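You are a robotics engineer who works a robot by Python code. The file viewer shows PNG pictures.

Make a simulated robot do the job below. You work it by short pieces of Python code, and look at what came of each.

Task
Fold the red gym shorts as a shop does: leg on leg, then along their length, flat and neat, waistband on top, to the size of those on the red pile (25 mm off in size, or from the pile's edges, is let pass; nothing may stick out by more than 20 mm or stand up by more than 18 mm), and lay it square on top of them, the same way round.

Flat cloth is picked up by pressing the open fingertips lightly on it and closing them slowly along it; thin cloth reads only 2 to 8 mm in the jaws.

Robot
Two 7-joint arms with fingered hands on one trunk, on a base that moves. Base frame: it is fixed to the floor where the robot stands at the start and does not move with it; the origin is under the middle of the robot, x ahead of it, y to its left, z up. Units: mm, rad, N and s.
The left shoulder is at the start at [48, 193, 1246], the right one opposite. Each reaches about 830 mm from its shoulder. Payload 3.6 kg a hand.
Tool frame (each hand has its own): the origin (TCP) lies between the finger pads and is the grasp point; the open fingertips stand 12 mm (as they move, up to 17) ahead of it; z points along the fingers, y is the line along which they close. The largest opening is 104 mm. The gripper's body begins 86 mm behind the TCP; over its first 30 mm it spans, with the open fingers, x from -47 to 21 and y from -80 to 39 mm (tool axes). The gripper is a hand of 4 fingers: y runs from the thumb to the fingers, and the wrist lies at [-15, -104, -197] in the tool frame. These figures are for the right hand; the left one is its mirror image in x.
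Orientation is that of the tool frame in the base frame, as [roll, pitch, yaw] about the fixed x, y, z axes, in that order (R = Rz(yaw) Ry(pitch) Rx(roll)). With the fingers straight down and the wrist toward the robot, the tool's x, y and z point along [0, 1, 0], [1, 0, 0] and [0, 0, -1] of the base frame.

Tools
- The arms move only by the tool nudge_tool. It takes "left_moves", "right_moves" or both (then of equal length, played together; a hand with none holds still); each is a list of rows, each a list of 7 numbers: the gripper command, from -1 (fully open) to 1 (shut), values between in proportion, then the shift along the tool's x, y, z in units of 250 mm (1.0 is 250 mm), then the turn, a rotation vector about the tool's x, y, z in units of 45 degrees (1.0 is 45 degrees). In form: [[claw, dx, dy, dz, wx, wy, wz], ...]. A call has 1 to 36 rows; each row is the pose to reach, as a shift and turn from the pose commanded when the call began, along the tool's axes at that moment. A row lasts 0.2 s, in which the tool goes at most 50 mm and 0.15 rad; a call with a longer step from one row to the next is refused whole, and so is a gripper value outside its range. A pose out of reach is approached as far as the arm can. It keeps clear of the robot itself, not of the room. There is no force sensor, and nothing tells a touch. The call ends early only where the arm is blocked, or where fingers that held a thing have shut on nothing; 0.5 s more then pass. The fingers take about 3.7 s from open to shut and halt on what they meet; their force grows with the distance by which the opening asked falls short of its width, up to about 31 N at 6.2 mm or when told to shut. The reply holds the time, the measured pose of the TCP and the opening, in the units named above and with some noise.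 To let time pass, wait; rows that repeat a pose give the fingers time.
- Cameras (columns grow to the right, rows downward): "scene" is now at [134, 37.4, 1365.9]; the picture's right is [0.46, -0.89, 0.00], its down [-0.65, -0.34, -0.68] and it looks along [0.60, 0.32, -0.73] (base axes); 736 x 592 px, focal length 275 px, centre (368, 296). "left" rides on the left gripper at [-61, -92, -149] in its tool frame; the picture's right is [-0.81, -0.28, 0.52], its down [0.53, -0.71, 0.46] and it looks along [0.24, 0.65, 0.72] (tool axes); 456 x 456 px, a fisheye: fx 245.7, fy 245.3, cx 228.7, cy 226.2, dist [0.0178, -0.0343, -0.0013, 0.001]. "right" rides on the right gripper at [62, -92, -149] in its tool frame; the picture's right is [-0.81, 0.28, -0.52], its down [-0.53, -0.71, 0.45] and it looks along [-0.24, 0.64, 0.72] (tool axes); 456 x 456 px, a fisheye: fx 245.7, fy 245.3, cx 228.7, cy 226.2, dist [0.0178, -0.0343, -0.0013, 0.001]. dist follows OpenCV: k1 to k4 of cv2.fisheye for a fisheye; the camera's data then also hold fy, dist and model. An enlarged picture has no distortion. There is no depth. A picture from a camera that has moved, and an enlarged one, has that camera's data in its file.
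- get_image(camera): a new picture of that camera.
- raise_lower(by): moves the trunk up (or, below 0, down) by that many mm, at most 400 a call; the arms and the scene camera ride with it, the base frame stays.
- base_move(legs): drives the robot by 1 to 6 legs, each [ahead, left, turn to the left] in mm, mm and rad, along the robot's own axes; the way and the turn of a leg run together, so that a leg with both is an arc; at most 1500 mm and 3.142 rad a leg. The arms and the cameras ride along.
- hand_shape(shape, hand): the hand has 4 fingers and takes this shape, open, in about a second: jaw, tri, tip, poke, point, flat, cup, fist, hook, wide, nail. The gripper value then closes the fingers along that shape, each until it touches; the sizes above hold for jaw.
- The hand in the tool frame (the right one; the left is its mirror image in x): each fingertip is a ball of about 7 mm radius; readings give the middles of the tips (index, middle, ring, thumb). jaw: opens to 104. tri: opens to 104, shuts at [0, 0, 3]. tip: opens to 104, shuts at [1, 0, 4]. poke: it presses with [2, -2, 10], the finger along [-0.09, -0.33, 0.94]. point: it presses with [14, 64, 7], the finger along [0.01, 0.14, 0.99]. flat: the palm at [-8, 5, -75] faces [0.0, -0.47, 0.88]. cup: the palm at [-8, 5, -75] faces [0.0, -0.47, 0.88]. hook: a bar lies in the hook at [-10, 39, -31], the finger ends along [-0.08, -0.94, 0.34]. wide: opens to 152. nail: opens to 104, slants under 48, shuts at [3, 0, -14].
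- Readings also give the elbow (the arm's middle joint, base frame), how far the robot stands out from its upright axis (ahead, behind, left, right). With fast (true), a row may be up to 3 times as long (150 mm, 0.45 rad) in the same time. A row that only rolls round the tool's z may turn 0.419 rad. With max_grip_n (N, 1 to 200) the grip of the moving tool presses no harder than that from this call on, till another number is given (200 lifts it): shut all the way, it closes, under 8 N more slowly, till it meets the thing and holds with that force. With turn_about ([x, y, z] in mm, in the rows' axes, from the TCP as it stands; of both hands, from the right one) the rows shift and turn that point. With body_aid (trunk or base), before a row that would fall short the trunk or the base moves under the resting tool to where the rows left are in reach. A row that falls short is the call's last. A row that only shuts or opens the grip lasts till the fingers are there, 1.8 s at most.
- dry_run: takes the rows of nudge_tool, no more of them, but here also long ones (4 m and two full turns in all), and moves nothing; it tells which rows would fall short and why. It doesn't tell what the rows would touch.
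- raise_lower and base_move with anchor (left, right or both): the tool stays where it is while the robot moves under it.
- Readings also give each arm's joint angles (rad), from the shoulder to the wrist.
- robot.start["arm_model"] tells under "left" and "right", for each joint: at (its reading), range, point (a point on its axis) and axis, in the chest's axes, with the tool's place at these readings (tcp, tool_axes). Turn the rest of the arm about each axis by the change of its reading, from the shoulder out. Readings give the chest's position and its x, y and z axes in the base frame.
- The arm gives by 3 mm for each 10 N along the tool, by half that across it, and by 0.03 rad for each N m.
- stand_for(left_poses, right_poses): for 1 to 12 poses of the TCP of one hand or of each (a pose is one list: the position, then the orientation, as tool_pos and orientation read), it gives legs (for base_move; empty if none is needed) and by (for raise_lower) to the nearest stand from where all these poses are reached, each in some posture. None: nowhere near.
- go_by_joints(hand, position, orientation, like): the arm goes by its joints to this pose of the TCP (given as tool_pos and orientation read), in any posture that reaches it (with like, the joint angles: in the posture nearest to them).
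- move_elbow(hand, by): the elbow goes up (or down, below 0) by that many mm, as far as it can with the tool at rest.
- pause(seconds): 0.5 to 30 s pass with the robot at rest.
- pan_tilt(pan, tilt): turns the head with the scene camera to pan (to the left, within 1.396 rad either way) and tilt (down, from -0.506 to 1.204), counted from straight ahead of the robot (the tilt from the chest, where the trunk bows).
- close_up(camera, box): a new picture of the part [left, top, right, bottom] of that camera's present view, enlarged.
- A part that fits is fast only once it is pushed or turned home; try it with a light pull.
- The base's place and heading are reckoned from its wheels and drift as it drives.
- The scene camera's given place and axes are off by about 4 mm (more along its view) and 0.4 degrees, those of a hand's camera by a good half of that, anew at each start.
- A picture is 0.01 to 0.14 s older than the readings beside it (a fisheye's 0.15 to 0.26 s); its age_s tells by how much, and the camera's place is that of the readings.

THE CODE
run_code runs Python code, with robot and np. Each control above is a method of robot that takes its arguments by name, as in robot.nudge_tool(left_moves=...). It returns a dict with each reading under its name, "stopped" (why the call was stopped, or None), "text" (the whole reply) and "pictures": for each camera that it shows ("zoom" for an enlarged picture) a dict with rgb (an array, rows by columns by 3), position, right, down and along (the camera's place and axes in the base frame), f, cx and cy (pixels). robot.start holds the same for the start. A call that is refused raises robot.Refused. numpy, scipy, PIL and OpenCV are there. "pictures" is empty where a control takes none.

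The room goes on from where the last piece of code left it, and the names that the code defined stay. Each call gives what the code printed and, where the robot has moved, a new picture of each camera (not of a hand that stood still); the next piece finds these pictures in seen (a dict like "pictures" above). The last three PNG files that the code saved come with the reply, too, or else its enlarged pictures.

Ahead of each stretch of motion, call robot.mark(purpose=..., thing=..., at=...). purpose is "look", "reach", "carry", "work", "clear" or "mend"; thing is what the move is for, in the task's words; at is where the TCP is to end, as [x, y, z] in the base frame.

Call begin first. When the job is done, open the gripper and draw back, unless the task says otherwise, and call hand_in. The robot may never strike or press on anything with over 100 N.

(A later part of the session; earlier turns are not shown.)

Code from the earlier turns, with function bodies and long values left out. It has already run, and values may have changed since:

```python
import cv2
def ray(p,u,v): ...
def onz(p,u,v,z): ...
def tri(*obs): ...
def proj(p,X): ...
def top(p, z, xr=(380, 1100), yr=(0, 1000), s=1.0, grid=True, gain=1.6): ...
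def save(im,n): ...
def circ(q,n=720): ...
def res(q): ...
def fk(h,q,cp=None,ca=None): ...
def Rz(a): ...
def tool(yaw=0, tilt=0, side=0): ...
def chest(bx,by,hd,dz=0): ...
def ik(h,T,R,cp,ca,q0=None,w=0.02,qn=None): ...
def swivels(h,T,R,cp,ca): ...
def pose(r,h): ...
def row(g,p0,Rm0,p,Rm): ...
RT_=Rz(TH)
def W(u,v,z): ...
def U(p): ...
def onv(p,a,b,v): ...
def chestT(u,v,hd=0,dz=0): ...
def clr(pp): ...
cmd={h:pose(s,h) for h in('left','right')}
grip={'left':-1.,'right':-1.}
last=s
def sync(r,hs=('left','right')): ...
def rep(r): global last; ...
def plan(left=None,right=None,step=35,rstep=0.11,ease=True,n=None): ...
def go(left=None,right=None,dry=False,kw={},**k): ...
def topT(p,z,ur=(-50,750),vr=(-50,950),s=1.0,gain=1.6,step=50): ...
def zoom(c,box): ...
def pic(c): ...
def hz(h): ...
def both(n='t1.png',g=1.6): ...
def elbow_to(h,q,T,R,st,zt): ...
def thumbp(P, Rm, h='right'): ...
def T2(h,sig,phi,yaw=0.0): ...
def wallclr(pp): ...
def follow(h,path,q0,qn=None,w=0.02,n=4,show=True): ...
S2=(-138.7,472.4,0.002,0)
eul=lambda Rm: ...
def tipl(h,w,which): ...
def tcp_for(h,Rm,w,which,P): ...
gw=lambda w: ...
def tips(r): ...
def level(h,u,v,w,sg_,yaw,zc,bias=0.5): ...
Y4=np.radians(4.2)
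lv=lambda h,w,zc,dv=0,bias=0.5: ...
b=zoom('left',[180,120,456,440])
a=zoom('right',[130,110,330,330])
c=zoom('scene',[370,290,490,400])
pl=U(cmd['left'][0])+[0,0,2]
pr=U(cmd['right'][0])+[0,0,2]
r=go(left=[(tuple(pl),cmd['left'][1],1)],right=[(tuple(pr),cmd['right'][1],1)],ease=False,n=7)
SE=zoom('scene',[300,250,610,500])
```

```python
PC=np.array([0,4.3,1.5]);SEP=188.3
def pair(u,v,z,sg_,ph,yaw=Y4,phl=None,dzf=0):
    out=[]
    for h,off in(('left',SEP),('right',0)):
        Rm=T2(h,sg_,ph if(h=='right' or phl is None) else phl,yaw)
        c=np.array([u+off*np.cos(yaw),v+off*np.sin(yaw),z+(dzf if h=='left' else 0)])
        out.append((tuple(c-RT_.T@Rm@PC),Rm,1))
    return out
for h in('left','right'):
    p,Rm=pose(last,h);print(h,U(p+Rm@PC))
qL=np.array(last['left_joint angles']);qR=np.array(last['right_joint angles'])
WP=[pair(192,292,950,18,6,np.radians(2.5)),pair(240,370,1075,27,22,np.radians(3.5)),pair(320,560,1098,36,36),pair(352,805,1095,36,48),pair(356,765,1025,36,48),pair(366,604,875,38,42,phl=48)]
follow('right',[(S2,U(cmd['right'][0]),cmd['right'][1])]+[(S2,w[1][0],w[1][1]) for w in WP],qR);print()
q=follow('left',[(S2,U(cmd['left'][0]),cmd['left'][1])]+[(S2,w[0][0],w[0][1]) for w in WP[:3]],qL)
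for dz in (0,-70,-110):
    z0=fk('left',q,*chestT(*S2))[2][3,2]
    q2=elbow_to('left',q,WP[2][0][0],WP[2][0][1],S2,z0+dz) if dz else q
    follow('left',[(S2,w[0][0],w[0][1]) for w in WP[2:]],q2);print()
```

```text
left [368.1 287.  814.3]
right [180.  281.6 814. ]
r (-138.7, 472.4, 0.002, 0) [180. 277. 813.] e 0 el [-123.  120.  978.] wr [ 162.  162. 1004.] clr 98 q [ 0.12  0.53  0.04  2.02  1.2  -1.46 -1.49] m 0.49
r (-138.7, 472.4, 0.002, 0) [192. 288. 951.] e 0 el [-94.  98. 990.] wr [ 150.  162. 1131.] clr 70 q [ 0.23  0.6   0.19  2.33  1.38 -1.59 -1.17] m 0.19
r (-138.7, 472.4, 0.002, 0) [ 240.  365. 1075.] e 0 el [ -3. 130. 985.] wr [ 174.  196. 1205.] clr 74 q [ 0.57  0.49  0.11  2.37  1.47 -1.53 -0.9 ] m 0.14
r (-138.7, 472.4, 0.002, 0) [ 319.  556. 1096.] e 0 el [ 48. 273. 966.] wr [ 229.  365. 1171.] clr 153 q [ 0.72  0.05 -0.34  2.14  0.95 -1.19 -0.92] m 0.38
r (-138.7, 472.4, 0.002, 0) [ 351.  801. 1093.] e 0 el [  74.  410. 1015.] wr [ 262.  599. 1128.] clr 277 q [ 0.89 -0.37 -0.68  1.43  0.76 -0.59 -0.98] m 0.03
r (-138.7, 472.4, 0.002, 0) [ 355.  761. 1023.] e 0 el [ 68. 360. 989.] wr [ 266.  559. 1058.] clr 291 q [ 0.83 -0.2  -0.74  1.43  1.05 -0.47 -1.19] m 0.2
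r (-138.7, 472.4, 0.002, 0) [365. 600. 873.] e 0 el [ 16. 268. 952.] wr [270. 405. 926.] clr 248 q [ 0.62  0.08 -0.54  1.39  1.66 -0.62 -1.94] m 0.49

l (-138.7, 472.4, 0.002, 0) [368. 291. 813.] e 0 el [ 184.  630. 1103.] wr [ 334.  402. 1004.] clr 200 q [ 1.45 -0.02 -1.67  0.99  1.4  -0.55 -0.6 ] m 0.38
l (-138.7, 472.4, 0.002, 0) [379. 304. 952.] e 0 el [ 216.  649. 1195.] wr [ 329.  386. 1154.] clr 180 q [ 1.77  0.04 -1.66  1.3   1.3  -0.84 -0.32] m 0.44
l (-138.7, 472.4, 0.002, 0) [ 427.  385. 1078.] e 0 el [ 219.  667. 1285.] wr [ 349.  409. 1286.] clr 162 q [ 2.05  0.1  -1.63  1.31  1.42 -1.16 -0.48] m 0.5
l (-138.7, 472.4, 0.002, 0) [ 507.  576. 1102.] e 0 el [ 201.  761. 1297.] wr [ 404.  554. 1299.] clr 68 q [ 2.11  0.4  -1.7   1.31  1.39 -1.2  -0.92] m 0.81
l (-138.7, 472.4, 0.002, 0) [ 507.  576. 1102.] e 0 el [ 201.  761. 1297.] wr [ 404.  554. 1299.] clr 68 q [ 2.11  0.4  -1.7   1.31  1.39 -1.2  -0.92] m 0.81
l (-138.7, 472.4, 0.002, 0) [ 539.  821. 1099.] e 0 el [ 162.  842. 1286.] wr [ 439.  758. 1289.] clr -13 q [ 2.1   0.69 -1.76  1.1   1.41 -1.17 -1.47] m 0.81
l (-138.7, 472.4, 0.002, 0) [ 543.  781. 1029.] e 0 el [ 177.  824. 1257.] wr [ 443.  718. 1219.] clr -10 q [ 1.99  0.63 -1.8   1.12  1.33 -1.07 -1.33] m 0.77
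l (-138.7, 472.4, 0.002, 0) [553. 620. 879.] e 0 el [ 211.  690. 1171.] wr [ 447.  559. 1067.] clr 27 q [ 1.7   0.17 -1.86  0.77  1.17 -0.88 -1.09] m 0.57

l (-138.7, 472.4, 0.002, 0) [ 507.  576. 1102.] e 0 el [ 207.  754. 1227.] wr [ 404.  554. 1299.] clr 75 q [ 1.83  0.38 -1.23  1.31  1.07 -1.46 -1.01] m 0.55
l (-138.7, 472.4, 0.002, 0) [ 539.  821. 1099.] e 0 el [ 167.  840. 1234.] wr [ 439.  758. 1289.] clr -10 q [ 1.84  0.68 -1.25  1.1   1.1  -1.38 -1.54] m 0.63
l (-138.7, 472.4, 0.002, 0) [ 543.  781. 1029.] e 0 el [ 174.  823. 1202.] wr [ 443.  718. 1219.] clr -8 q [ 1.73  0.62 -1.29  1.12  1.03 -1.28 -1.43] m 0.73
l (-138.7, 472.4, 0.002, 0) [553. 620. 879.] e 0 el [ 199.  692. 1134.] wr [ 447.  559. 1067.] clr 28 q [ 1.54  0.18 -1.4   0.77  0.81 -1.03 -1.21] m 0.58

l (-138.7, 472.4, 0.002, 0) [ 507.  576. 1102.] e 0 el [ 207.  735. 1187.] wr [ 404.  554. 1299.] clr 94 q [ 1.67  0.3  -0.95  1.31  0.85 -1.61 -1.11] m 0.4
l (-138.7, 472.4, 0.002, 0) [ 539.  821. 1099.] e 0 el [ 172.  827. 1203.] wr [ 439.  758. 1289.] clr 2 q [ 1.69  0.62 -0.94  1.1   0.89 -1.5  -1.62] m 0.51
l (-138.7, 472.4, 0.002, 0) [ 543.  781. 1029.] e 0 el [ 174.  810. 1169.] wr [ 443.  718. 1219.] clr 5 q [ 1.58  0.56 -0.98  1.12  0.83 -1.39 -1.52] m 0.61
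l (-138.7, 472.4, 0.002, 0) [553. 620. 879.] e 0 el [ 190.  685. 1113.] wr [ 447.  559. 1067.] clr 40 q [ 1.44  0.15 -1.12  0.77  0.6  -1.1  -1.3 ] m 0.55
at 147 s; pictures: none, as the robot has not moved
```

```python
for s4,ph,s6 in ((24,50,32),(20,52,32),(20,58,30)):
    WP=[pair(192,292,950,14,6,np.radians(2.5)),pair(240,370,1075,17,22,np.radians(3.5)),pair(325,560,1098,s4,38),pair(352,805,1095,s4,ph),pair(356,765,1025,s4+2,ph),pair(366,604,875,s6,42,phl=48)]
    print(s4,ph,s6)
    follow('left',[(S2,U(cmd['left'][0]),cmd['left'][1])]+[(S2,w[0][0],w[0][1]) for w in WP],qL)
    follow('right',[(S2,U(cmd['right'][0]),cmd['right'][1])]+[(S2,w[1][0],w[1][1]) for w in WP],qR);print()
```

```text
24 50 32
l (-138.7, 472.4, 0.002, 0) [368. 291. 813.] e 0 el [ 184.  630. 1103.] wr [ 334.  402. 1004.] clr 200 q [ 1.45 -0.02 -1.67  0.99  1.4  -0.55 -0.6 ] m 0.38
l (-138.7, 472.4, 0.002, 0) [380. 304. 952.] e 0 el [ 216.  644. 1194.] wr [ 343.  386. 1157.] clr 185 q [ 1.76  0.03 -1.63  1.23  1.41 -0.87 -0.39] m 0.43
l (-138.7, 472.4, 0.002, 0) [ 427.  385. 1078.] e 0 el [ 218.  645. 1280.] wr [ 383.  407. 1296.] clr 180 q [ 2.03  0.03 -1.58  1.1   1.57 -1.26 -0.58] m 0.43
l (-138.7, 472.4, 0.002, 0) [ 512.  576. 1102.] e 0 el [ 214.  708. 1295.] wr [ 448.  539. 1313.] clr 121 q [ 2.09  0.23 -1.67  0.96  1.52 -1.37 -1.01] m 0.63
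l (-138.7, 472.4, 0.002, 0) [ 539.  820. 1099.] e 0 el [ 193.  788. 1286.] wr [ 478.  740. 1299.] clr 42 q [ 2.08  0.49 -1.75  0.77  1.46 -1.35 -1.5 ] m 0.66
l (-138.7, 472.4, 0.002, 0) [ 543.  780. 1029.] e 0 el [ 198.  780. 1255.] wr [ 476.  702. 1227.] clr 41 q [ 1.97  0.47 -1.78  0.86  1.4  -1.22 -1.36] m 0.79
l (-138.7, 472.4, 0.002, 0) [553. 620. 879.] e 0 el [ 210.  653. 1166.] wr [ 466.  553. 1074.] clr 66 q [ 1.69  0.05 -1.82  0.52  1.29 -0.94 -1.22] m 0.45
r (-138.7, 472.4, 0.002, 0) [180. 277. 813.] e 0 el [-123.  120.  978.] wr [ 162.  162. 1004.] clr 98 q [ 0.12  0.53  0.04  2.02  1.2  -1.46 -1.49] m 0.49
r (-138.7, 472.4, 0.002, 0) [192. 288. 951.] e 0 el [-80.  96. 992.] wr [ 164.  162. 1134.] clr 66 q [ 0.28  0.61  0.16  2.29  1.4  -1.64 -1.12] m 0.23
r (-138.7, 472.4, 0.002, 0) [ 240.  365. 1075.] e 0 el [ 26. 128. 998.] wr [ 207.  194. 1214.] clr 72 q [ 0.69  0.5   0.05  2.25  1.56 -1.62 -0.81] m 0.26
r (-138.7, 472.4, 0.002, 0) [ 325.  556. 1096.] e 0 el [ 79. 264. 984.] wr [ 273.  354. 1179.] clr 162 q [ 0.84  0.08 -0.31  1.98  1.17 -1.27 -0.88] m 0.48
r (-138.7, 472.4, 0.002, 0) [ 352.  801. 1093.] e 0 el [  99.  405. 1032.] wr [ 301.  587. 1132.] clr 276 q [ 1.   -0.36 -0.61  1.31  1.08 -0.71 -1.09] m 0.04
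r (-138.7, 472.4, 0.002, 0) [ 356.  761. 1023.] e 0 el [ 75. 374. 999.] wr [ 298.  548. 1061.] clr 295 q [ 0.86 -0.26 -0.6   1.33  1.25 -0.68 -1.34] m 0.14
r (-138.7, 472.4, 0.002, 0) [366. 600. 873.] e 0 el [ 23. 285. 955.] wr [288. 399. 933.] clr 260 q [ 0.64  0.02 -0.43  1.34  1.54 -0.79 -1.84] m 0.42

20 52 32
l (-138.7, 472.4, 0.002, 0) [368. 291. 813.] e 0 el [ 184.  630. 1103.] wr [ 334.  402. 1004.] clr 200 q [ 1.45 -0.02 -1.67  0.99  1.4  -0.55 -0.6 ] m 0.38
l (-138.7, 472.4, 0.002, 0) [380. 304. 952.] e 0 el [ 216.  644. 1194.] wr [ 343.  386. 1157.] clr 185 q [ 1.76  0.03 -1.63  1.23  1.41 -0.87 -0.39] m 0.43
l (-138.7, 472.4, 0.002, 0) [ 427.  385. 1078.] e 0 el [ 218.  645. 1280.] wr [ 383.  407. 1296.] clr 180 q [ 2.03  0.03 -1.58  1.1   1.57 -1.26 -0.58] m 0.43
l (-138.7, 472.4, 0.002, 0) [ 512.  576. 1102.] e 0 el [ 216.  690. 1294.] wr [ 462.  538. 1316.] clr 139 q [ 2.08  0.17 -1.66  0.83  1.55 -1.42 -1.05] m 0.57
l (-138.7, 472.4, 0.002, 0) [ 539.  820. 1099.] e 0 el [ 204.  758. 1284.] wr [ 492.  731. 1299.] clr 71 q [ 2.07  0.39 -1.76  0.6   1.46 -1.4  -1.53] m 0.56
l (-138.7, 472.4, 0.002, 0) [ 543.  780. 1029.] e 0 el [ 208.  754. 1252.] wr [ 490.  692. 1228.] clr 70 q [ 1.96  0.38 -1.79  0.71  1.42 -1.28 -1.39] m 0.68
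l (-138.7, 472.4, 0.002, 0) [553. 620. 879.] e 0 el [ 210.  653. 1166.] wr [ 466.  553. 1074.] clr 86 q [ 1.69  0.05 -1.83  0.52  1.3  -0.94 -1.22] m 0.45
r (-138.7, 472.4, 0.002, 0) [180. 277. 813.] e 0 el [-123.  120.  978.] wr [ 162.  162. 1004.] clr 98 q [ 0.12  0.53  0.04  2.02  1.2  -1.46 -1.49] m 0.49
r (-138.7, 472.4, 0.002, 0) [192. 288. 951.] e 0 el [-80.  96. 992.] wr [ 164.  162. 1134.] clr 66 q [ 0.28  0.61  0.16  2.29  1.4  -1.64 -1.12] m 0.23
r (-138.7, 472.4, 0.002, 0) [ 240.  365. 1075.] e 0 el [ 26. 128. 998.] wr [ 207.  194. 1214.] clr 72 q [ 0.69  0.5   0.05  2.25  1.56 -1.62 -0.81] m 0.26
r (-138.7, 472.4, 0.002, 0) [ 325.  556. 1096.] e 0 el [ 89. 263. 990.] wr [ 286.  353. 1182.] clr 163 q [ 0.88  0.08 -0.3   1.93  1.22 -1.31 -0.86] m 0.48
r (-138.7, 472.4, 0.002, 0) [ 352.  801. 1092.] e 0 el [ 104.  406. 1037.] wr [ 314.  584. 1127.] clr 277 q [ 1.02 -0.37 -0.58  1.25  1.21 -0.75 -1.16] m 0.03
r (-138.7, 472.4, 0.002, 0) [ 356.  761. 1022.] e 0 el [  79.  380. 1004.] wr [ 311.  545. 1056.] clr 297 q [ 0.88 -0.28 -0.55  1.26  1.35 -0.75 -1.4 ] m 0.12
r (-138.7, 472.4, 0.002, 0) [366. 600. 873.] e 0 el [ 21. 290. 954.] wr [288. 399. 933.] clr 262 q [ 0.63  0.   -0.41  1.34  1.52 -0.82 -1.84] m 0.4

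20 58 30
l (-138.7, 472.4, 0.002, 0) [368. 291. 813.] e 0 el [ 184.  630. 1103.] wr [ 334.  402. 1004.] clr 200 q [ 1.45 -0.02 -1.67  0.99  1.4  -0.55 -0.6 ] m 0.38
l (-138.7, 472.4, 0.002, 0) [380. 304. 952.] e 0 el [ 216.  644. 1194.] wr [ 343.  386. 1157.] clr 185 q [ 1.76  0.03 -1.63  1.23  1.41 -0.87 -0.39] m 0.43
l (-138.7, 472.4, 0.002, 0) [ 427.  385. 1078.] e 0 el [ 218.  645. 1280.] wr [ 383.  407. 1296.] clr 180 q [ 2.03  0.03 -1.58  1.1   1.57 -1.26 -0.58] m 0.43
l (-138.7, 472.4, 0.002, 0) [ 512.  576. 1102.] e 0 el [ 216.  690. 1294.] wr [ 462.  538. 1316.] clr 139 q [ 2.08  0.17 -1.66  0.83  1.55 -1.42 -1.05] m 0.57
l (-138.7, 472.4, 0.002, 0) [ 539.  820. 1099.] e 0 el [ 207.  749. 1283.] wr [ 494.  710. 1289.] clr 80 q [ 2.07  0.36 -1.82  0.62  1.41 -1.4  -1.49] m 0.58
l (-138.7, 472.4, 0.002, 0) [ 543.  780. 1029.] e 0 el [ 212.  740. 1250.] wr [ 491.  671. 1218.] clr 80 q [ 1.96  0.33 -1.84  0.69  1.36 -1.3  -1.36] m 0.66
l (-138.7, 472.4, 0.002, 0) [553. 620. 879.] e 0 el [ 208.  631. 1162.] wr [ 472.  551. 1076.] clr 102 q [ 1.67 -0.02 -1.81  0.37  1.35 -0.96 -1.3 ] m 0.34
r (-138.7, 472.4, 0.002, 0) [180. 277. 813.] e 0 el [-123.  120.  978.] wr [ 162.  162. 1004.] clr 98 q [ 0.12  0.53  0.04  2.02  1.2  -1.46 -1.49] m 0.49
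r (-138.7, 472.4, 0.002, 0) [192. 288. 951.] e 0 el [-80.  96. 992.] wr [ 164.  162. 1134.] clr 66 q [ 0.28  0.61  0.16  2.29  1.4  -1.64 -1.12] m 0.23
r (-138.7, 472.4, 0.002, 0) [ 240.  365. 1075.] e 0 el [ 26. 128. 998.] wr [ 207.  194. 1214.] clr 72 q [ 0.69  0.5   0.05  2.25  1.56 -1.62 -0.81] m 0.26
r (-138.7, 472.4, 0.002, 0) [ 325.  556. 1096.] e 0 el [ 89. 263. 990.] wr [ 286.  353. 1182.] clr 163 q [ 0.88  0.08 -0.3   1.93  1.22 -1.31 -0.86] m 0.48
r (-138.7, 472.4, 0.002, 0) [ 352.  801. 1092.] e 0 el [  96.  407. 1030.] wr [ 314.  581. 1104.] clr 277 q [ 0.98 -0.37 -0.56  1.22  1.38 -0.71 -1.33] m 0.03
r (-138.7, 472.4, 0.002, 0) [ 356.  762. 1022.] e 0 el [  71.  385. 1000.] wr [ 312.  542. 1033.] clr 298 q [ 0.85 -0.3  -0.5   1.21  1.51 -0.76 -1.58] m 0.1
r (-138.7, 472.4, 0.002, 0) [366. 600. 873.] e 0 el [ 28. 287. 956.] wr [294. 397. 936.] clr 261 q [ 0.66  0.01 -0.42  1.32  1.53 -0.84 -1.81] m 0.41
at 147 s; pictures: none, as the robot has not moved
```

```python
WP=[pair(190,288,940,14,4,np.radians(2.5)),pair(230,345,1070,17,18,np.radians(3.5)),pair(322,520,1100,21,36)]
robot.mark(purpose='carry',thing='red gym shorts, onto the red pile',at=list(W(*WP[-1][0][0])))
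r=go(left=[w[0] for w in WP],right=[w[1] for w in WP],step=20,rstep=0.07)
if r:
    tips(r)
    SE=zoom('scene',[180,130,560,440]);save(np.clip(SE['rgb']*1.9,0,255).astype('u1'),'t1.png')
    save(np.clip(cv2.resize(np.hstack([pic('left')['rgb'],pic('right')['rgb']]),None,fx=1.6,fy=1.6,interpolation=cv2.INTER_CUBIC)*1.9,0,255).astype('u1'),'t2.png')
```

```text
t 153.1 base [-138.7  472.4] 0.002 chest [358.7, 391.5, 1251.7]
left tcp [ 509.1  537.8 1104. ] d [-0.1  1.4  0.3] w 5.3 el [ 218.  672. 1292.] q [ 2.08  0.12 -1.63  0.83  1.54 -1.41 -1.  ] tipz [5.4, 4.2, 1.3, 1.0]
right tcp [ 322.6  515.9 1098.8] d [0.8 0.3 0.2] w 2.5 el [ 90. 220. 996.] q [ 0.9   0.21 -0.29  1.98  1.31 -1.31 -0.84] tipz [5.2, 4.8, 0.2, 1.8]
fan clr 231
left [array([ 505.9,  530.8, 1090.2]), array([ 519.7,  531. , 1097.7]), array([ 537. ,  529.6, 1107.8]), array([ 501.6,  543.5, 1103.8])] [-6.0, 13.6, 5.4] [-7.9, -4.9, 1.0]
right [array([ 315.6,  530.4, 1099.9]), array([ 330.2,  525.1, 1102.6]), array([ 349. ,  516.1, 1109.8]), array([ 317.2,  513.5, 1092.3])] [8.4, 12.8, 5.2] [6.7, -5.4, 1.8]
at 155 s; pictures: scene, right, left, t1.png, t2.png
```

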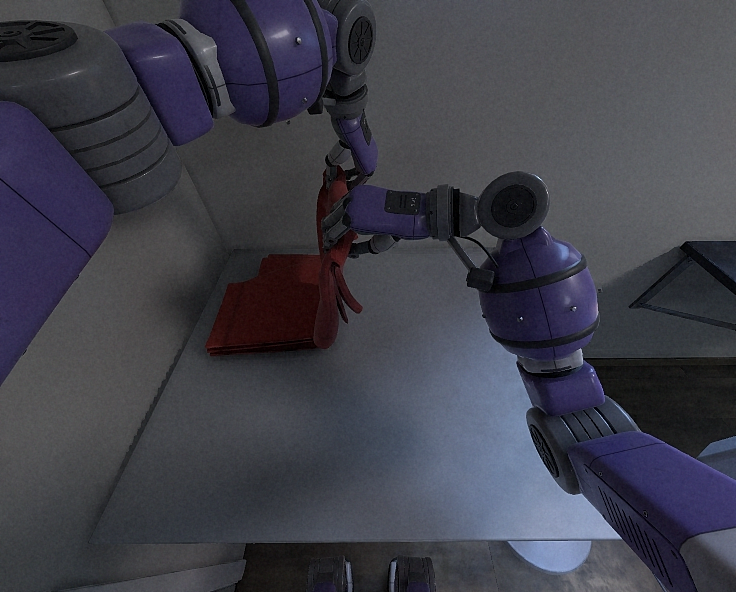

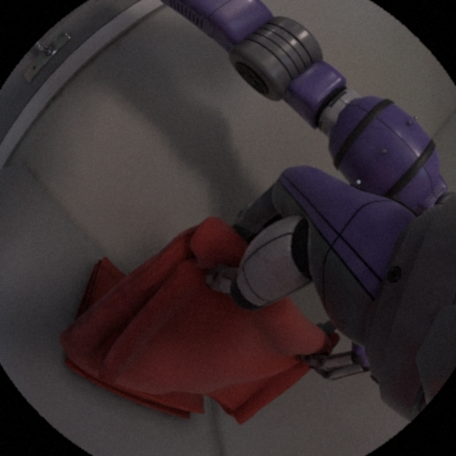

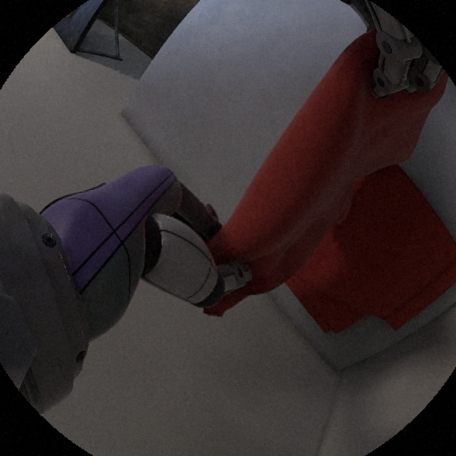

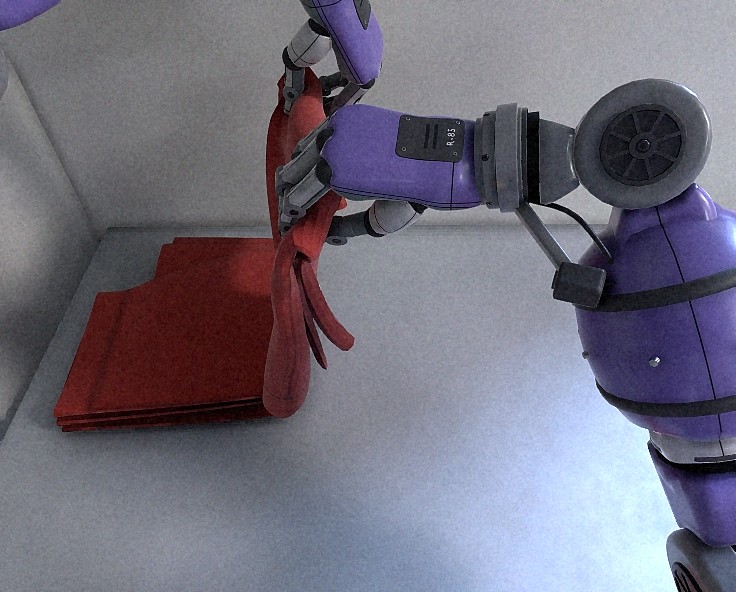

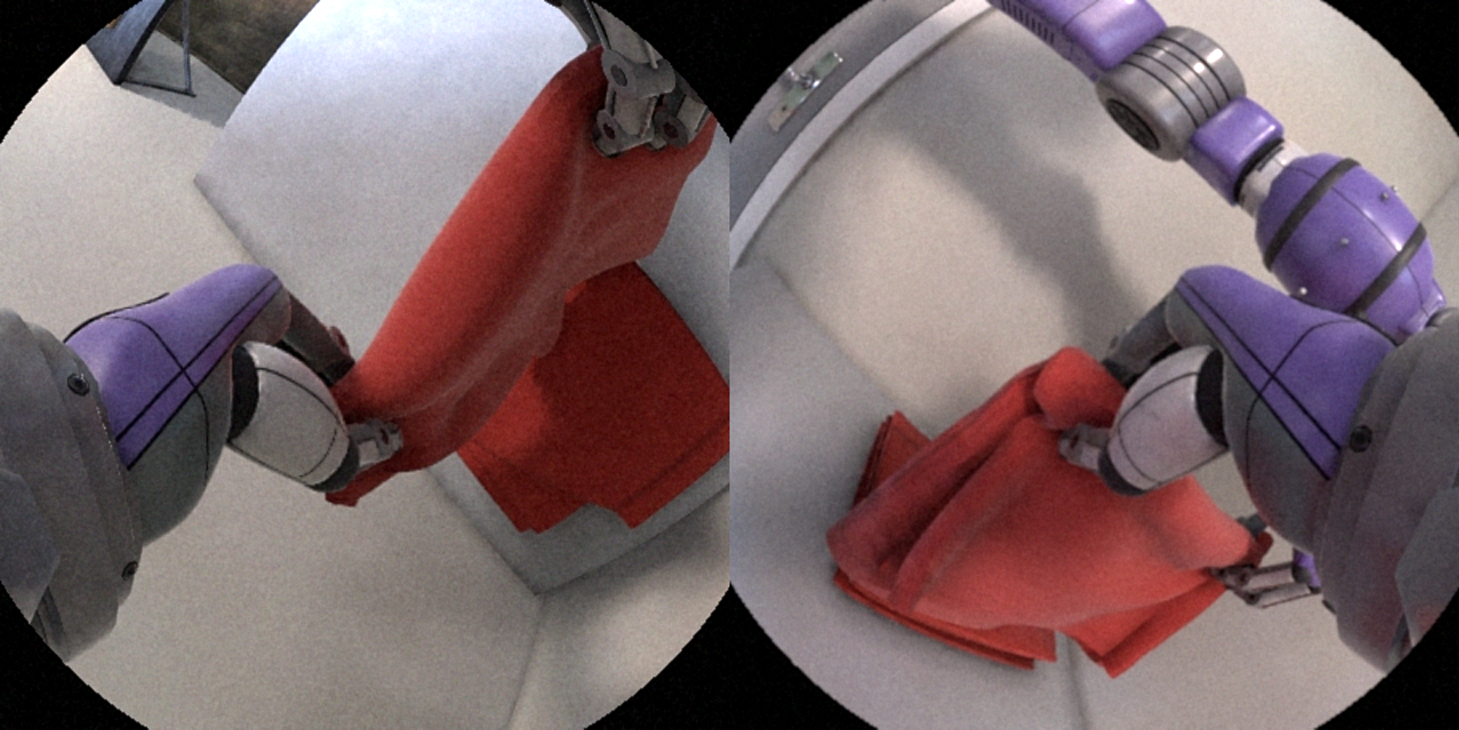

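```python
A=zoom('scene',[290,250,390,360]);Bz=zoom('right',[40,250,290,440])
save(np.clip(A['rgb']*2.6,0,255).astype('u1'),'t1.png')
save(np.clip(cv2.resize(Bz['rgb'],None,fx=2,fy=2,interpolation=cv2.INTER_CUBIC)*2.4,0,255).astype('u1'),'t2.png')
Rn=pic('right')
for n,(a,b) in dict(outer_inner_corner=((350,347),(106,379)),inner_inner=((324,368),(90,358)),waist=((285,412),(62,342))).items():
    X,e=tri((SE,*a),(Rn,*b));print(n,U(X),e)
print(U(Rn['position']))
```

```text
outer_inner_corner [323.4 483.9 954. ] [0.9, 0.9]
inner_inner [312.  510.2 934.5] [0.7, 0.7]
waist [298.9 554.5 868.7] [1.4, 1.4]
[ 222.3  364.8 1139.6]
at 156 s; pictures: t1.png, t2.png
```

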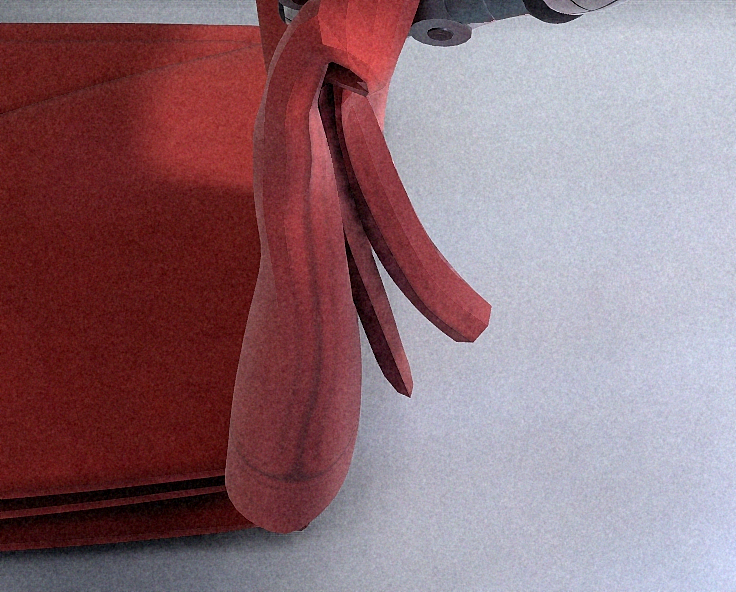

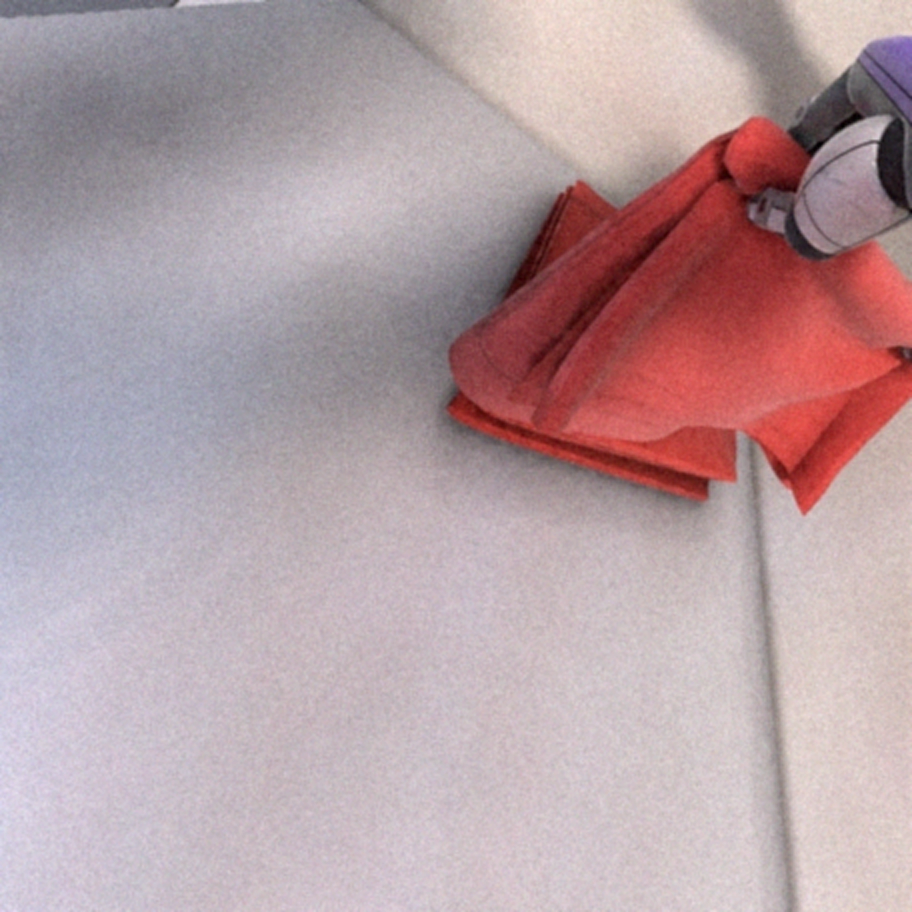

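```python
qL=np.array(last['left_joint angles']);qR=np.array(last['right_joint angles'])
rad=np.radians
WA=[pair(350,700,1102,20,46,rad(1)),pair(355,838,1095,19,52,rad(-2)),pair(355,838,1045,19,52,rad(-2))]
WB=[pair(355,826,1008,20,52,rad(-1)),pair(356,806,980,21,52,rad(0)),pair(358,760,970,23,50,rad(1.5)),pair(361,700,948,26,48,rad(3))]
WC=[pair(364,650,913,29,46,rad(4)),pair(367,612,878,32,44,phl=48)]
follow('left',[(S2,U(cmd['left'][0]),cmd['left'][1])]+[(S2,w[0][0],w[0][1]) for w in WA+WB+WC],qL)
follow('right',[(S2,U(cmd['right'][0]),cmd['right'][1])]+[(S2,w[1][0],w[1][1]) for w in WA+WB+WC],qR)
go(left=[w[0] for w in WA],right=[w[1] for w in WA],step=20,rstep=0.07,dry=True)
o,d_=ray(Bz,805/2,512/2);o=U(o);d_=RT_.T@d_;print('far hem corner',[(o+d_*(u_-o[0])/d_[0]).round() for u_ in (560,590,610)])
```

```text
l (-138.7, 472.4, 0.002, 0) [ 509.  536. 1104.] e 0 el [ 218.  670. 1293.] wr [ 455.  505. 1318.] clr 160 q [ 2.08  0.11 -1.63  0.81  1.54 -1.4  -1.  ] m 0.51
l (-138.7, 472.4, 0.002, 0) [ 538.  705. 1106.] e 0 el [ 211.  729. 1291.] wr [ 486.  640. 1313.] clr 100 q [ 2.08  0.3  -1.69  0.72  1.5  -1.43 -1.36] m 0.57
l (-138.7, 472.4, 0.002, 0) [ 543.  833. 1099.] e 0 el [ 201.  767. 1282.] wr [ 490.  748. 1299.] clr 62 q [ 2.06  0.43 -1.73  0.6   1.46 -1.38 -1.66] m 0.56
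l (-138.7, 472.4, 0.002, 0) [ 543.  833. 1049.] e 0 el [ 201.  773. 1258.] wr [ 490.  748. 1249.] clr 56 q [ 1.98  0.44 -1.74  0.64  1.45 -1.3  -1.61] m 0.6
l (-138.7, 472.4, 0.002, 0) [ 543.  824. 1012.] e 0 el [ 202.  772. 1240.] wr [ 488.  739. 1212.] clr 56 q [ 1.92  0.44 -1.76  0.67  1.43 -1.23 -1.56] m 0.63
l (-138.7, 472.4, 0.002, 0) [544. 808. 984.] e 0 el [ 204.  764. 1227.] wr [ 487.  722. 1183.] clr 58 q [ 1.88  0.41 -1.77  0.67  1.41 -1.19 -1.5 ] m 0.64
l (-138.7, 472.4, 0.002, 0) [546. 767. 974.] e 0 el [ 207.  755. 1223.] wr [ 484.  688. 1175.] clr 67 q [ 1.86  0.38 -1.77  0.73  1.39 -1.16 -1.4 ] m 0.69
l (-138.7, 472.4, 0.002, 0) [548. 712. 952.] e 0 el [ 211.  734. 1212.] wr [ 479.  641. 1153.] clr 79 q [ 1.83  0.31 -1.77  0.75  1.36 -1.11 -1.29] m 0.71
l (-138.7, 472.4, 0.002, 0) [551. 665. 917.] e 0 el [ 213.  707. 1192.] wr [ 473.  603. 1117.] clr 101 q [ 1.77  0.23 -1.78  0.71  1.33 -1.02 -1.22] m 0.63
l (-138.7, 472.4, 0.002, 0) [554. 628. 882.] e 0 el [ 211.  661. 1168.] wr [ 467.  561. 1077.] clr 132 q [ 1.69  0.08 -1.81  0.55  1.28 -0.95 -1.22] m 0.48
r (-138.7, 472.4, 0.002, 0) [ 322.  516. 1099.] e 0 el [ 88. 221. 996.] wr [ 280.  316. 1190.] clr 230 q [ 0.88  0.22 -0.29  1.99  1.31 -1.3  -0.84] m 0.53
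r (-138.7, 472.4, 0.002, 0) [ 350.  696. 1100.] e 0 el [  97.  345. 1005.] wr [ 300.  486. 1157.] clr 252 q [ 0.93 -0.17 -0.51  1.64  1.05 -0.97 -0.89] m 0.24
r (-138.7, 472.4, 0.002, 0) [ 354.  834. 1092.] e 0 el [ 114.  411. 1050.] wr [ 297.  621. 1128.] clr 295 q [ 1.08 -0.37 -0.74  1.18  1.13 -0.53 -0.99] m 0.03
r (-138.7, 472.4, 0.002, 0) [ 354.  834. 1042.] e 0 el [ 102.  411. 1038.] wr [ 297.  621. 1078.] clr 307 q [ 1.02 -0.37 -0.74  1.08  1.33 -0.48 -1.26] m 0.03
r (-138.7, 472.4, 0.002, 0) [ 354.  822. 1005.] e 0 el [  90.  407. 1026.] wr [ 297.  609. 1040.] clr 305 q [ 0.96 -0.36 -0.7   1.04  1.47 -0.51 -1.49] m 0.04
r (-138.7, 472.4, 0.002, 0) [355. 802. 977.] e 0 el [  81.  397. 1013.] wr [ 299.  589. 1012.] clr 302 q [ 0.91 -0.33 -0.66  1.03  1.55 -0.55 -1.64] m 0.07
r (-138.7, 472.4, 0.002, 0) [358. 756. 968.] e 0 el [ 77. 359. 995.] wr [ 300.  544. 1008.] clr 291 q [ 0.87 -0.2  -0.68  1.19  1.51 -0.59 -1.54] m 0.2
r (-138.7, 472.4, 0.002, 0) [361. 696. 946.] e 0 el [ 64. 316. 977.] wr [298. 486. 991.] clr 280 q [ 0.8  -0.06 -0.65  1.32  1.53 -0.64 -1.57] m 0.34
r (-138.7, 472.4, 0.002, 0) [364. 646. 911.] e 0 el [ 48. 289. 966.] wr [295. 439. 961.] clr 264 q [ 0.73  0.02 -0.58  1.34  1.61 -0.69 -1.72] m 0.42
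r (-138.7, 472.4, 0.002, 0) [366. 608. 876.] e 0 el [ 32. 275. 958.] wr [289. 405. 929.] clr 255 q [ 0.68  0.06 -0.52  1.31  1.68 -0.72 -1.89] m 0.46
rows 22 every row is in reach
left fingertips at the last pose, as now bent (base frame): [[975.0, 806.0, 1034.0], [988.0, 805.0, 1041.0], [1006.0, 801.0, 1049.0], [971.0, 815.0, 1051.0]]
right fingertips at the last pose, as now bent (base frame): [[784.0, 807.0, 1048.0], [798.0, 802.0, 1048.0], [817.0, 792.0, 1051.0], [785.0, 793.0, 1037.0]]
far hem corner [array([560., 501., 945.]), array([590., 513., 928.]), array([610., 521., 916.])]
at 156 s; pictures: scene
```

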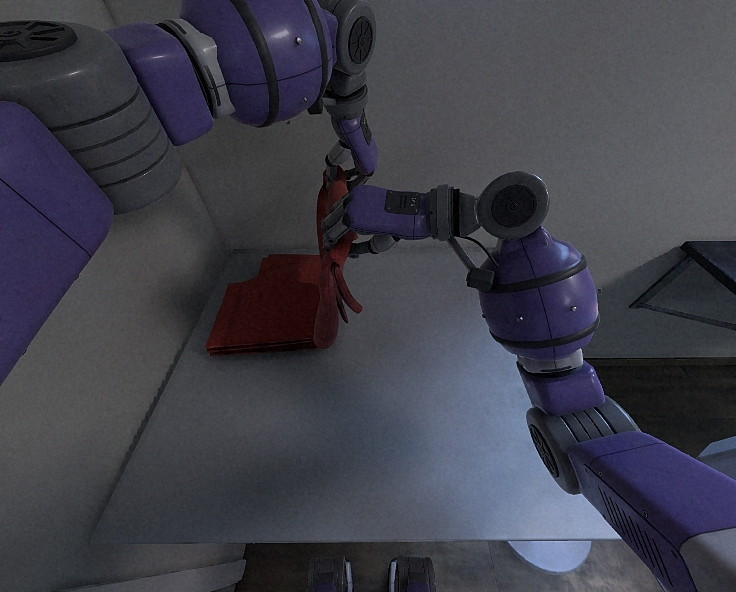

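```python
robot.mark(purpose='carry',thing='red gym shorts, onto the red pile',at=list(W(*WC[-1][0][0])))
r=go(left=[w[0] for w in WA],right=[w[1] for w in WA],step=19,rstep=0.07)
def views():
    global SE
    SE=zoom('scene',[150,190,390,390]);save(np.clip(SE['rgb']*2.4,0,255).astype('u1'),'t1.png')
    b=pic('left')['rgb'];a=zoom('right',[20,200,330,456])['rgb']
    save(np.clip(cv2.resize(np.hstack([b,a]),None,fx=1.6,fy=1.6,interpolation=cv2.INTER_CUBIC)*2.3,0,255).astype('u1'),'t2.png')
if r: tips(r);views()
```

```text
t 160.9 base [-138.7  472.4] 0.002 chest [358.4, 391.4, 1252.6]
left tcp [ 542.6  833.5 1048.7] d [-0.2  0.5 -0.6] w 5.3 el [ 202.  770. 1259.] q [ 1.99  0.44 -1.77  0.62  1.48 -1.3  -1.62] tipz [5.4, 4.2, 0.7, 1.0]
right tcp [ 354.8  833.7 1042.7] d [ 0.4 -0.5  0.2] w 2.5 el [ 193.  359. 1145.] q [ 1.6  -0.17 -1.7   1.07  1.37  0.22 -0.25] tipz [5.2, 4.8, 0.2, 1.5]
fan clr 304
left [array([ 538.5,  830.8, 1033.7]), array([ 552.4,  827.9, 1040.3]), array([ 569. ,  823.2, 1050.2]), array([ 535.6,  839.5, 1050.4])] [-6.0, 13.6, 5.4] [-7.9, -4.9, 1.0]
right [array([ 349. ,  847.8, 1048.1]), array([ 363.1,  840.9, 1048.5]), array([ 381.3,  828.9, 1052. ]), array([ 350.8,  832.8, 1036.7])] [8.4, 12.8, 5.2] [4.7, -5.4, 1.5]
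at 162 s; pictures: scene, right, left, t1.png, t2.png
```

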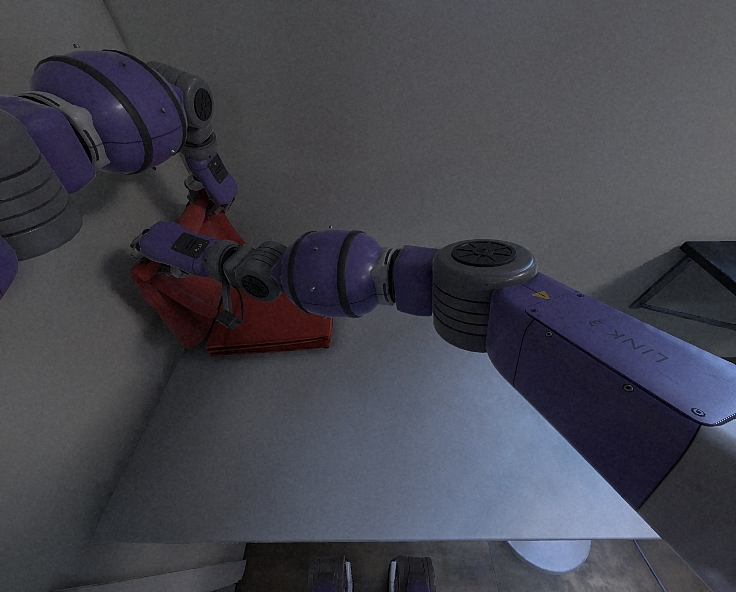

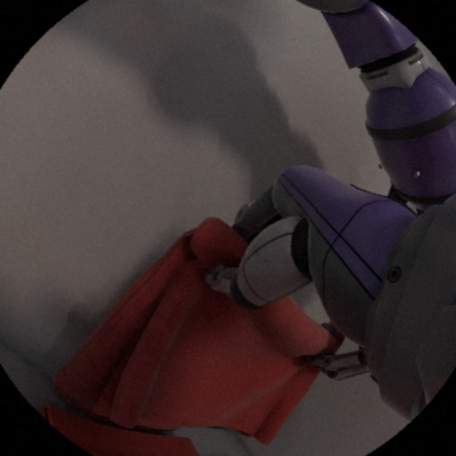

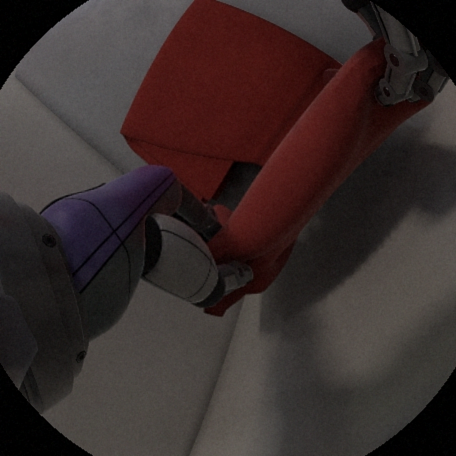

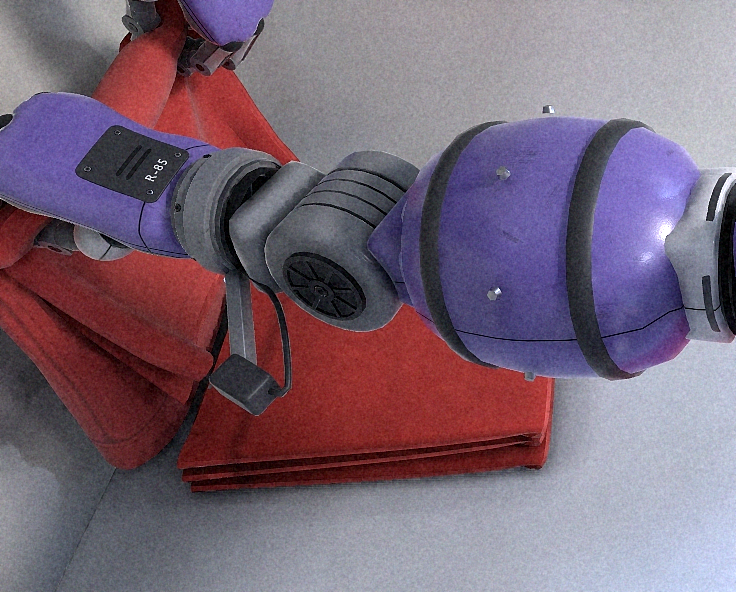

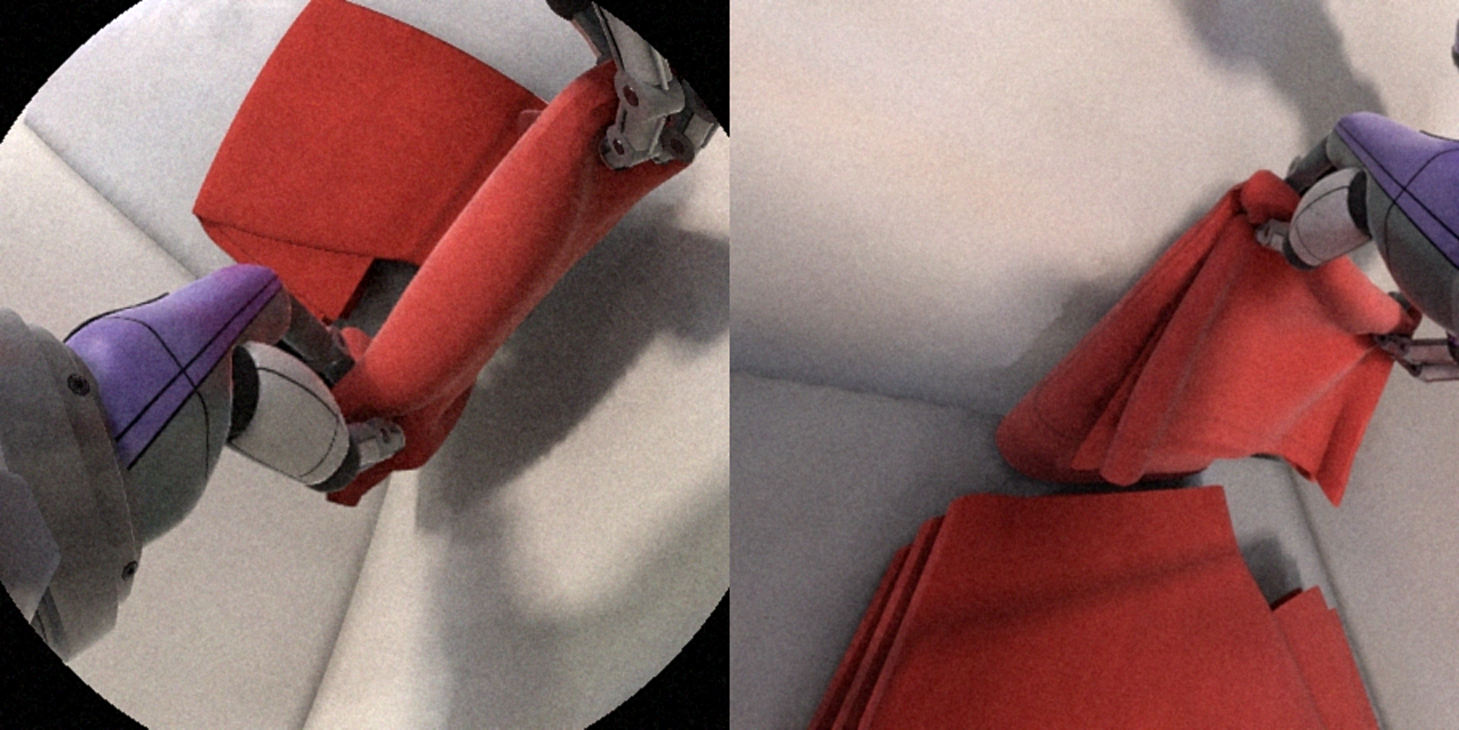

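```python
import inspect
print(cmd, grip)
print(WB, WC)
views()
```

```text
{'left': (array([ 978.32050411,  808.98361879, 1049.26162528]), array([[ 0.95759451,  0.0320574 ,  0.28633036],
       [-0.20697016, -0.6148263 ,  0.76102035],
       [ 0.20043977, -0.78801075, -0.58211936]])), 'right': (array([ 790.55163712,  793.89135857, 1042.4847328 ]), array([[-0.95759451, -0.0320574 ,  0.28633036],
       [ 0.20697016,  0.6148263 ,  0.76102035],
       [-0.20043977,  0.78801075, -0.58211936]]))} {'left': 1, 'right': 1}
[[((np.float64(542.7851865059816), np.float64(824.2590439546624), np.float64(1012.2562450584074)), array([[ 0.95614982,  0.04278272,  0.28973635],
       [-0.20356417, -0.61417318,  0.76246504],
       [ 0.21056863, -0.78801075, -0.57853255]]), 1), ((np.float64(354.4214604490948), np.float64(822.2514498057348), np.float64(1005.4793525773896)), array([[-0.95614982, -0.04278272,  0.28973635],
       [ 0.20356417,  0.61417318,  0.76246504],
       [-0.21056863,  0.78801075, -0.57853255]]), 1)], [((np.float64(543.762448075682), np.float64(807.5438372207456), np.float64(984.2506004945775)), array([[ 0.95458715,  0.053495  ,  0.29308986],
       [-0.20021066, -0.61333297,  0.76402772],
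       [ 0.22063334, -0.78801075, -0.5747695 ]]), 1), ((np.float64(355.46244807568206), np.float64(802.2491485329449), np.float64(977.4737080135598)), array([[-0.95458715, -0.053495  ,  0.29308986],
       [ 0.20021066,  0.61333297,  0.76402772],
       [-0.22063334,  0.78801075, -0.5747695 ]]), 1)], [((np.float64(545.6049136228312), np.float64(766.6194577289222), np.float64(974.181524777095)), array([[ 0.9484199 ,  0.07259544,  0.30859294],
       [-0.19344197, -0.63867504,  0.74476465],
       [ 0.25115713, -0.76604444, -0.59168911]]), 1), ((np.float64(357.5141448050065), np.float64(756.1642592176802), np.float64(967.5935425662717)), array([[-0.9484199 , -0.07259544,  0.30859294],
       [ 0.19344197,  0.63867504,  0.74476465],
       [-0.25115713,  0.76604444, -0.59168911]]), 1)], [((np.float64(548.2871370534066), np.float64(711.6932369749013), np.float64(952.0976386573407)), array([[ 0.93533325,  0.09294842,  0.34133897],
       [-0.19776413, -0.66264346,  0.7223524 ],
       [ 0.29332755, -0.74314483, -0.60141061]]), 1), ((np.float64(360.5463641342832), np.float64(696.0917395737386), np.float64(945.706593158235)), array([[-0.93533325, -0.09294842,  0.34133897],
       [ 0.19776413,  0.66264346,  0.7223524 ],
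       [-0.29332755,  0.74314483, -0.60141061]]), 1)]] [[((np.float64(550.9733337413371), np.float64(665.1227465412018), np.float64(917.0045039922554)), array([[ 0.91835173,  0.10848569,  0.38060603],
       [-0.2078733 , -0.6861349 ,  0.69714244],
       [ 0.33677706, -0.7193398 , -0.6075619 ]]), 1), ((np.float64(363.5487525754807), np.float64(646.0280930639781), np.float64(910.818181709343)), array([[-0.91835173, -0.10848569,  0.38060603],
       [ 0.2078733 ,  0.6861349 ,  0.69714244],
       [-0.33677706,  0.7193398 , -0.6075619 ]]), 1)], [((np.float64(553.8600809231209), np.float64(627.6592765615084), np.float64(882.0467051547568)), array([[ 0.90003383,  0.10680539,  0.42253012],
       [-0.25339383, -0.66055157,  0.7067271 ],
       [ 0.3545852 , -0.74314483, -0.56745494]]), 1), ((np.float64(366.4985106547584), np.float64(607.9756476302535), np.float64(875.9280211292764)), array([[-0.89593262, -0.11481969,  0.42909344],
       [ 0.22802935,  0.71011702,  0.66613544],
       [-0.38119202,  0.69465837, -0.61003475]]), 1)]]
at 162 s; pictures: t1.png, t2.png
```

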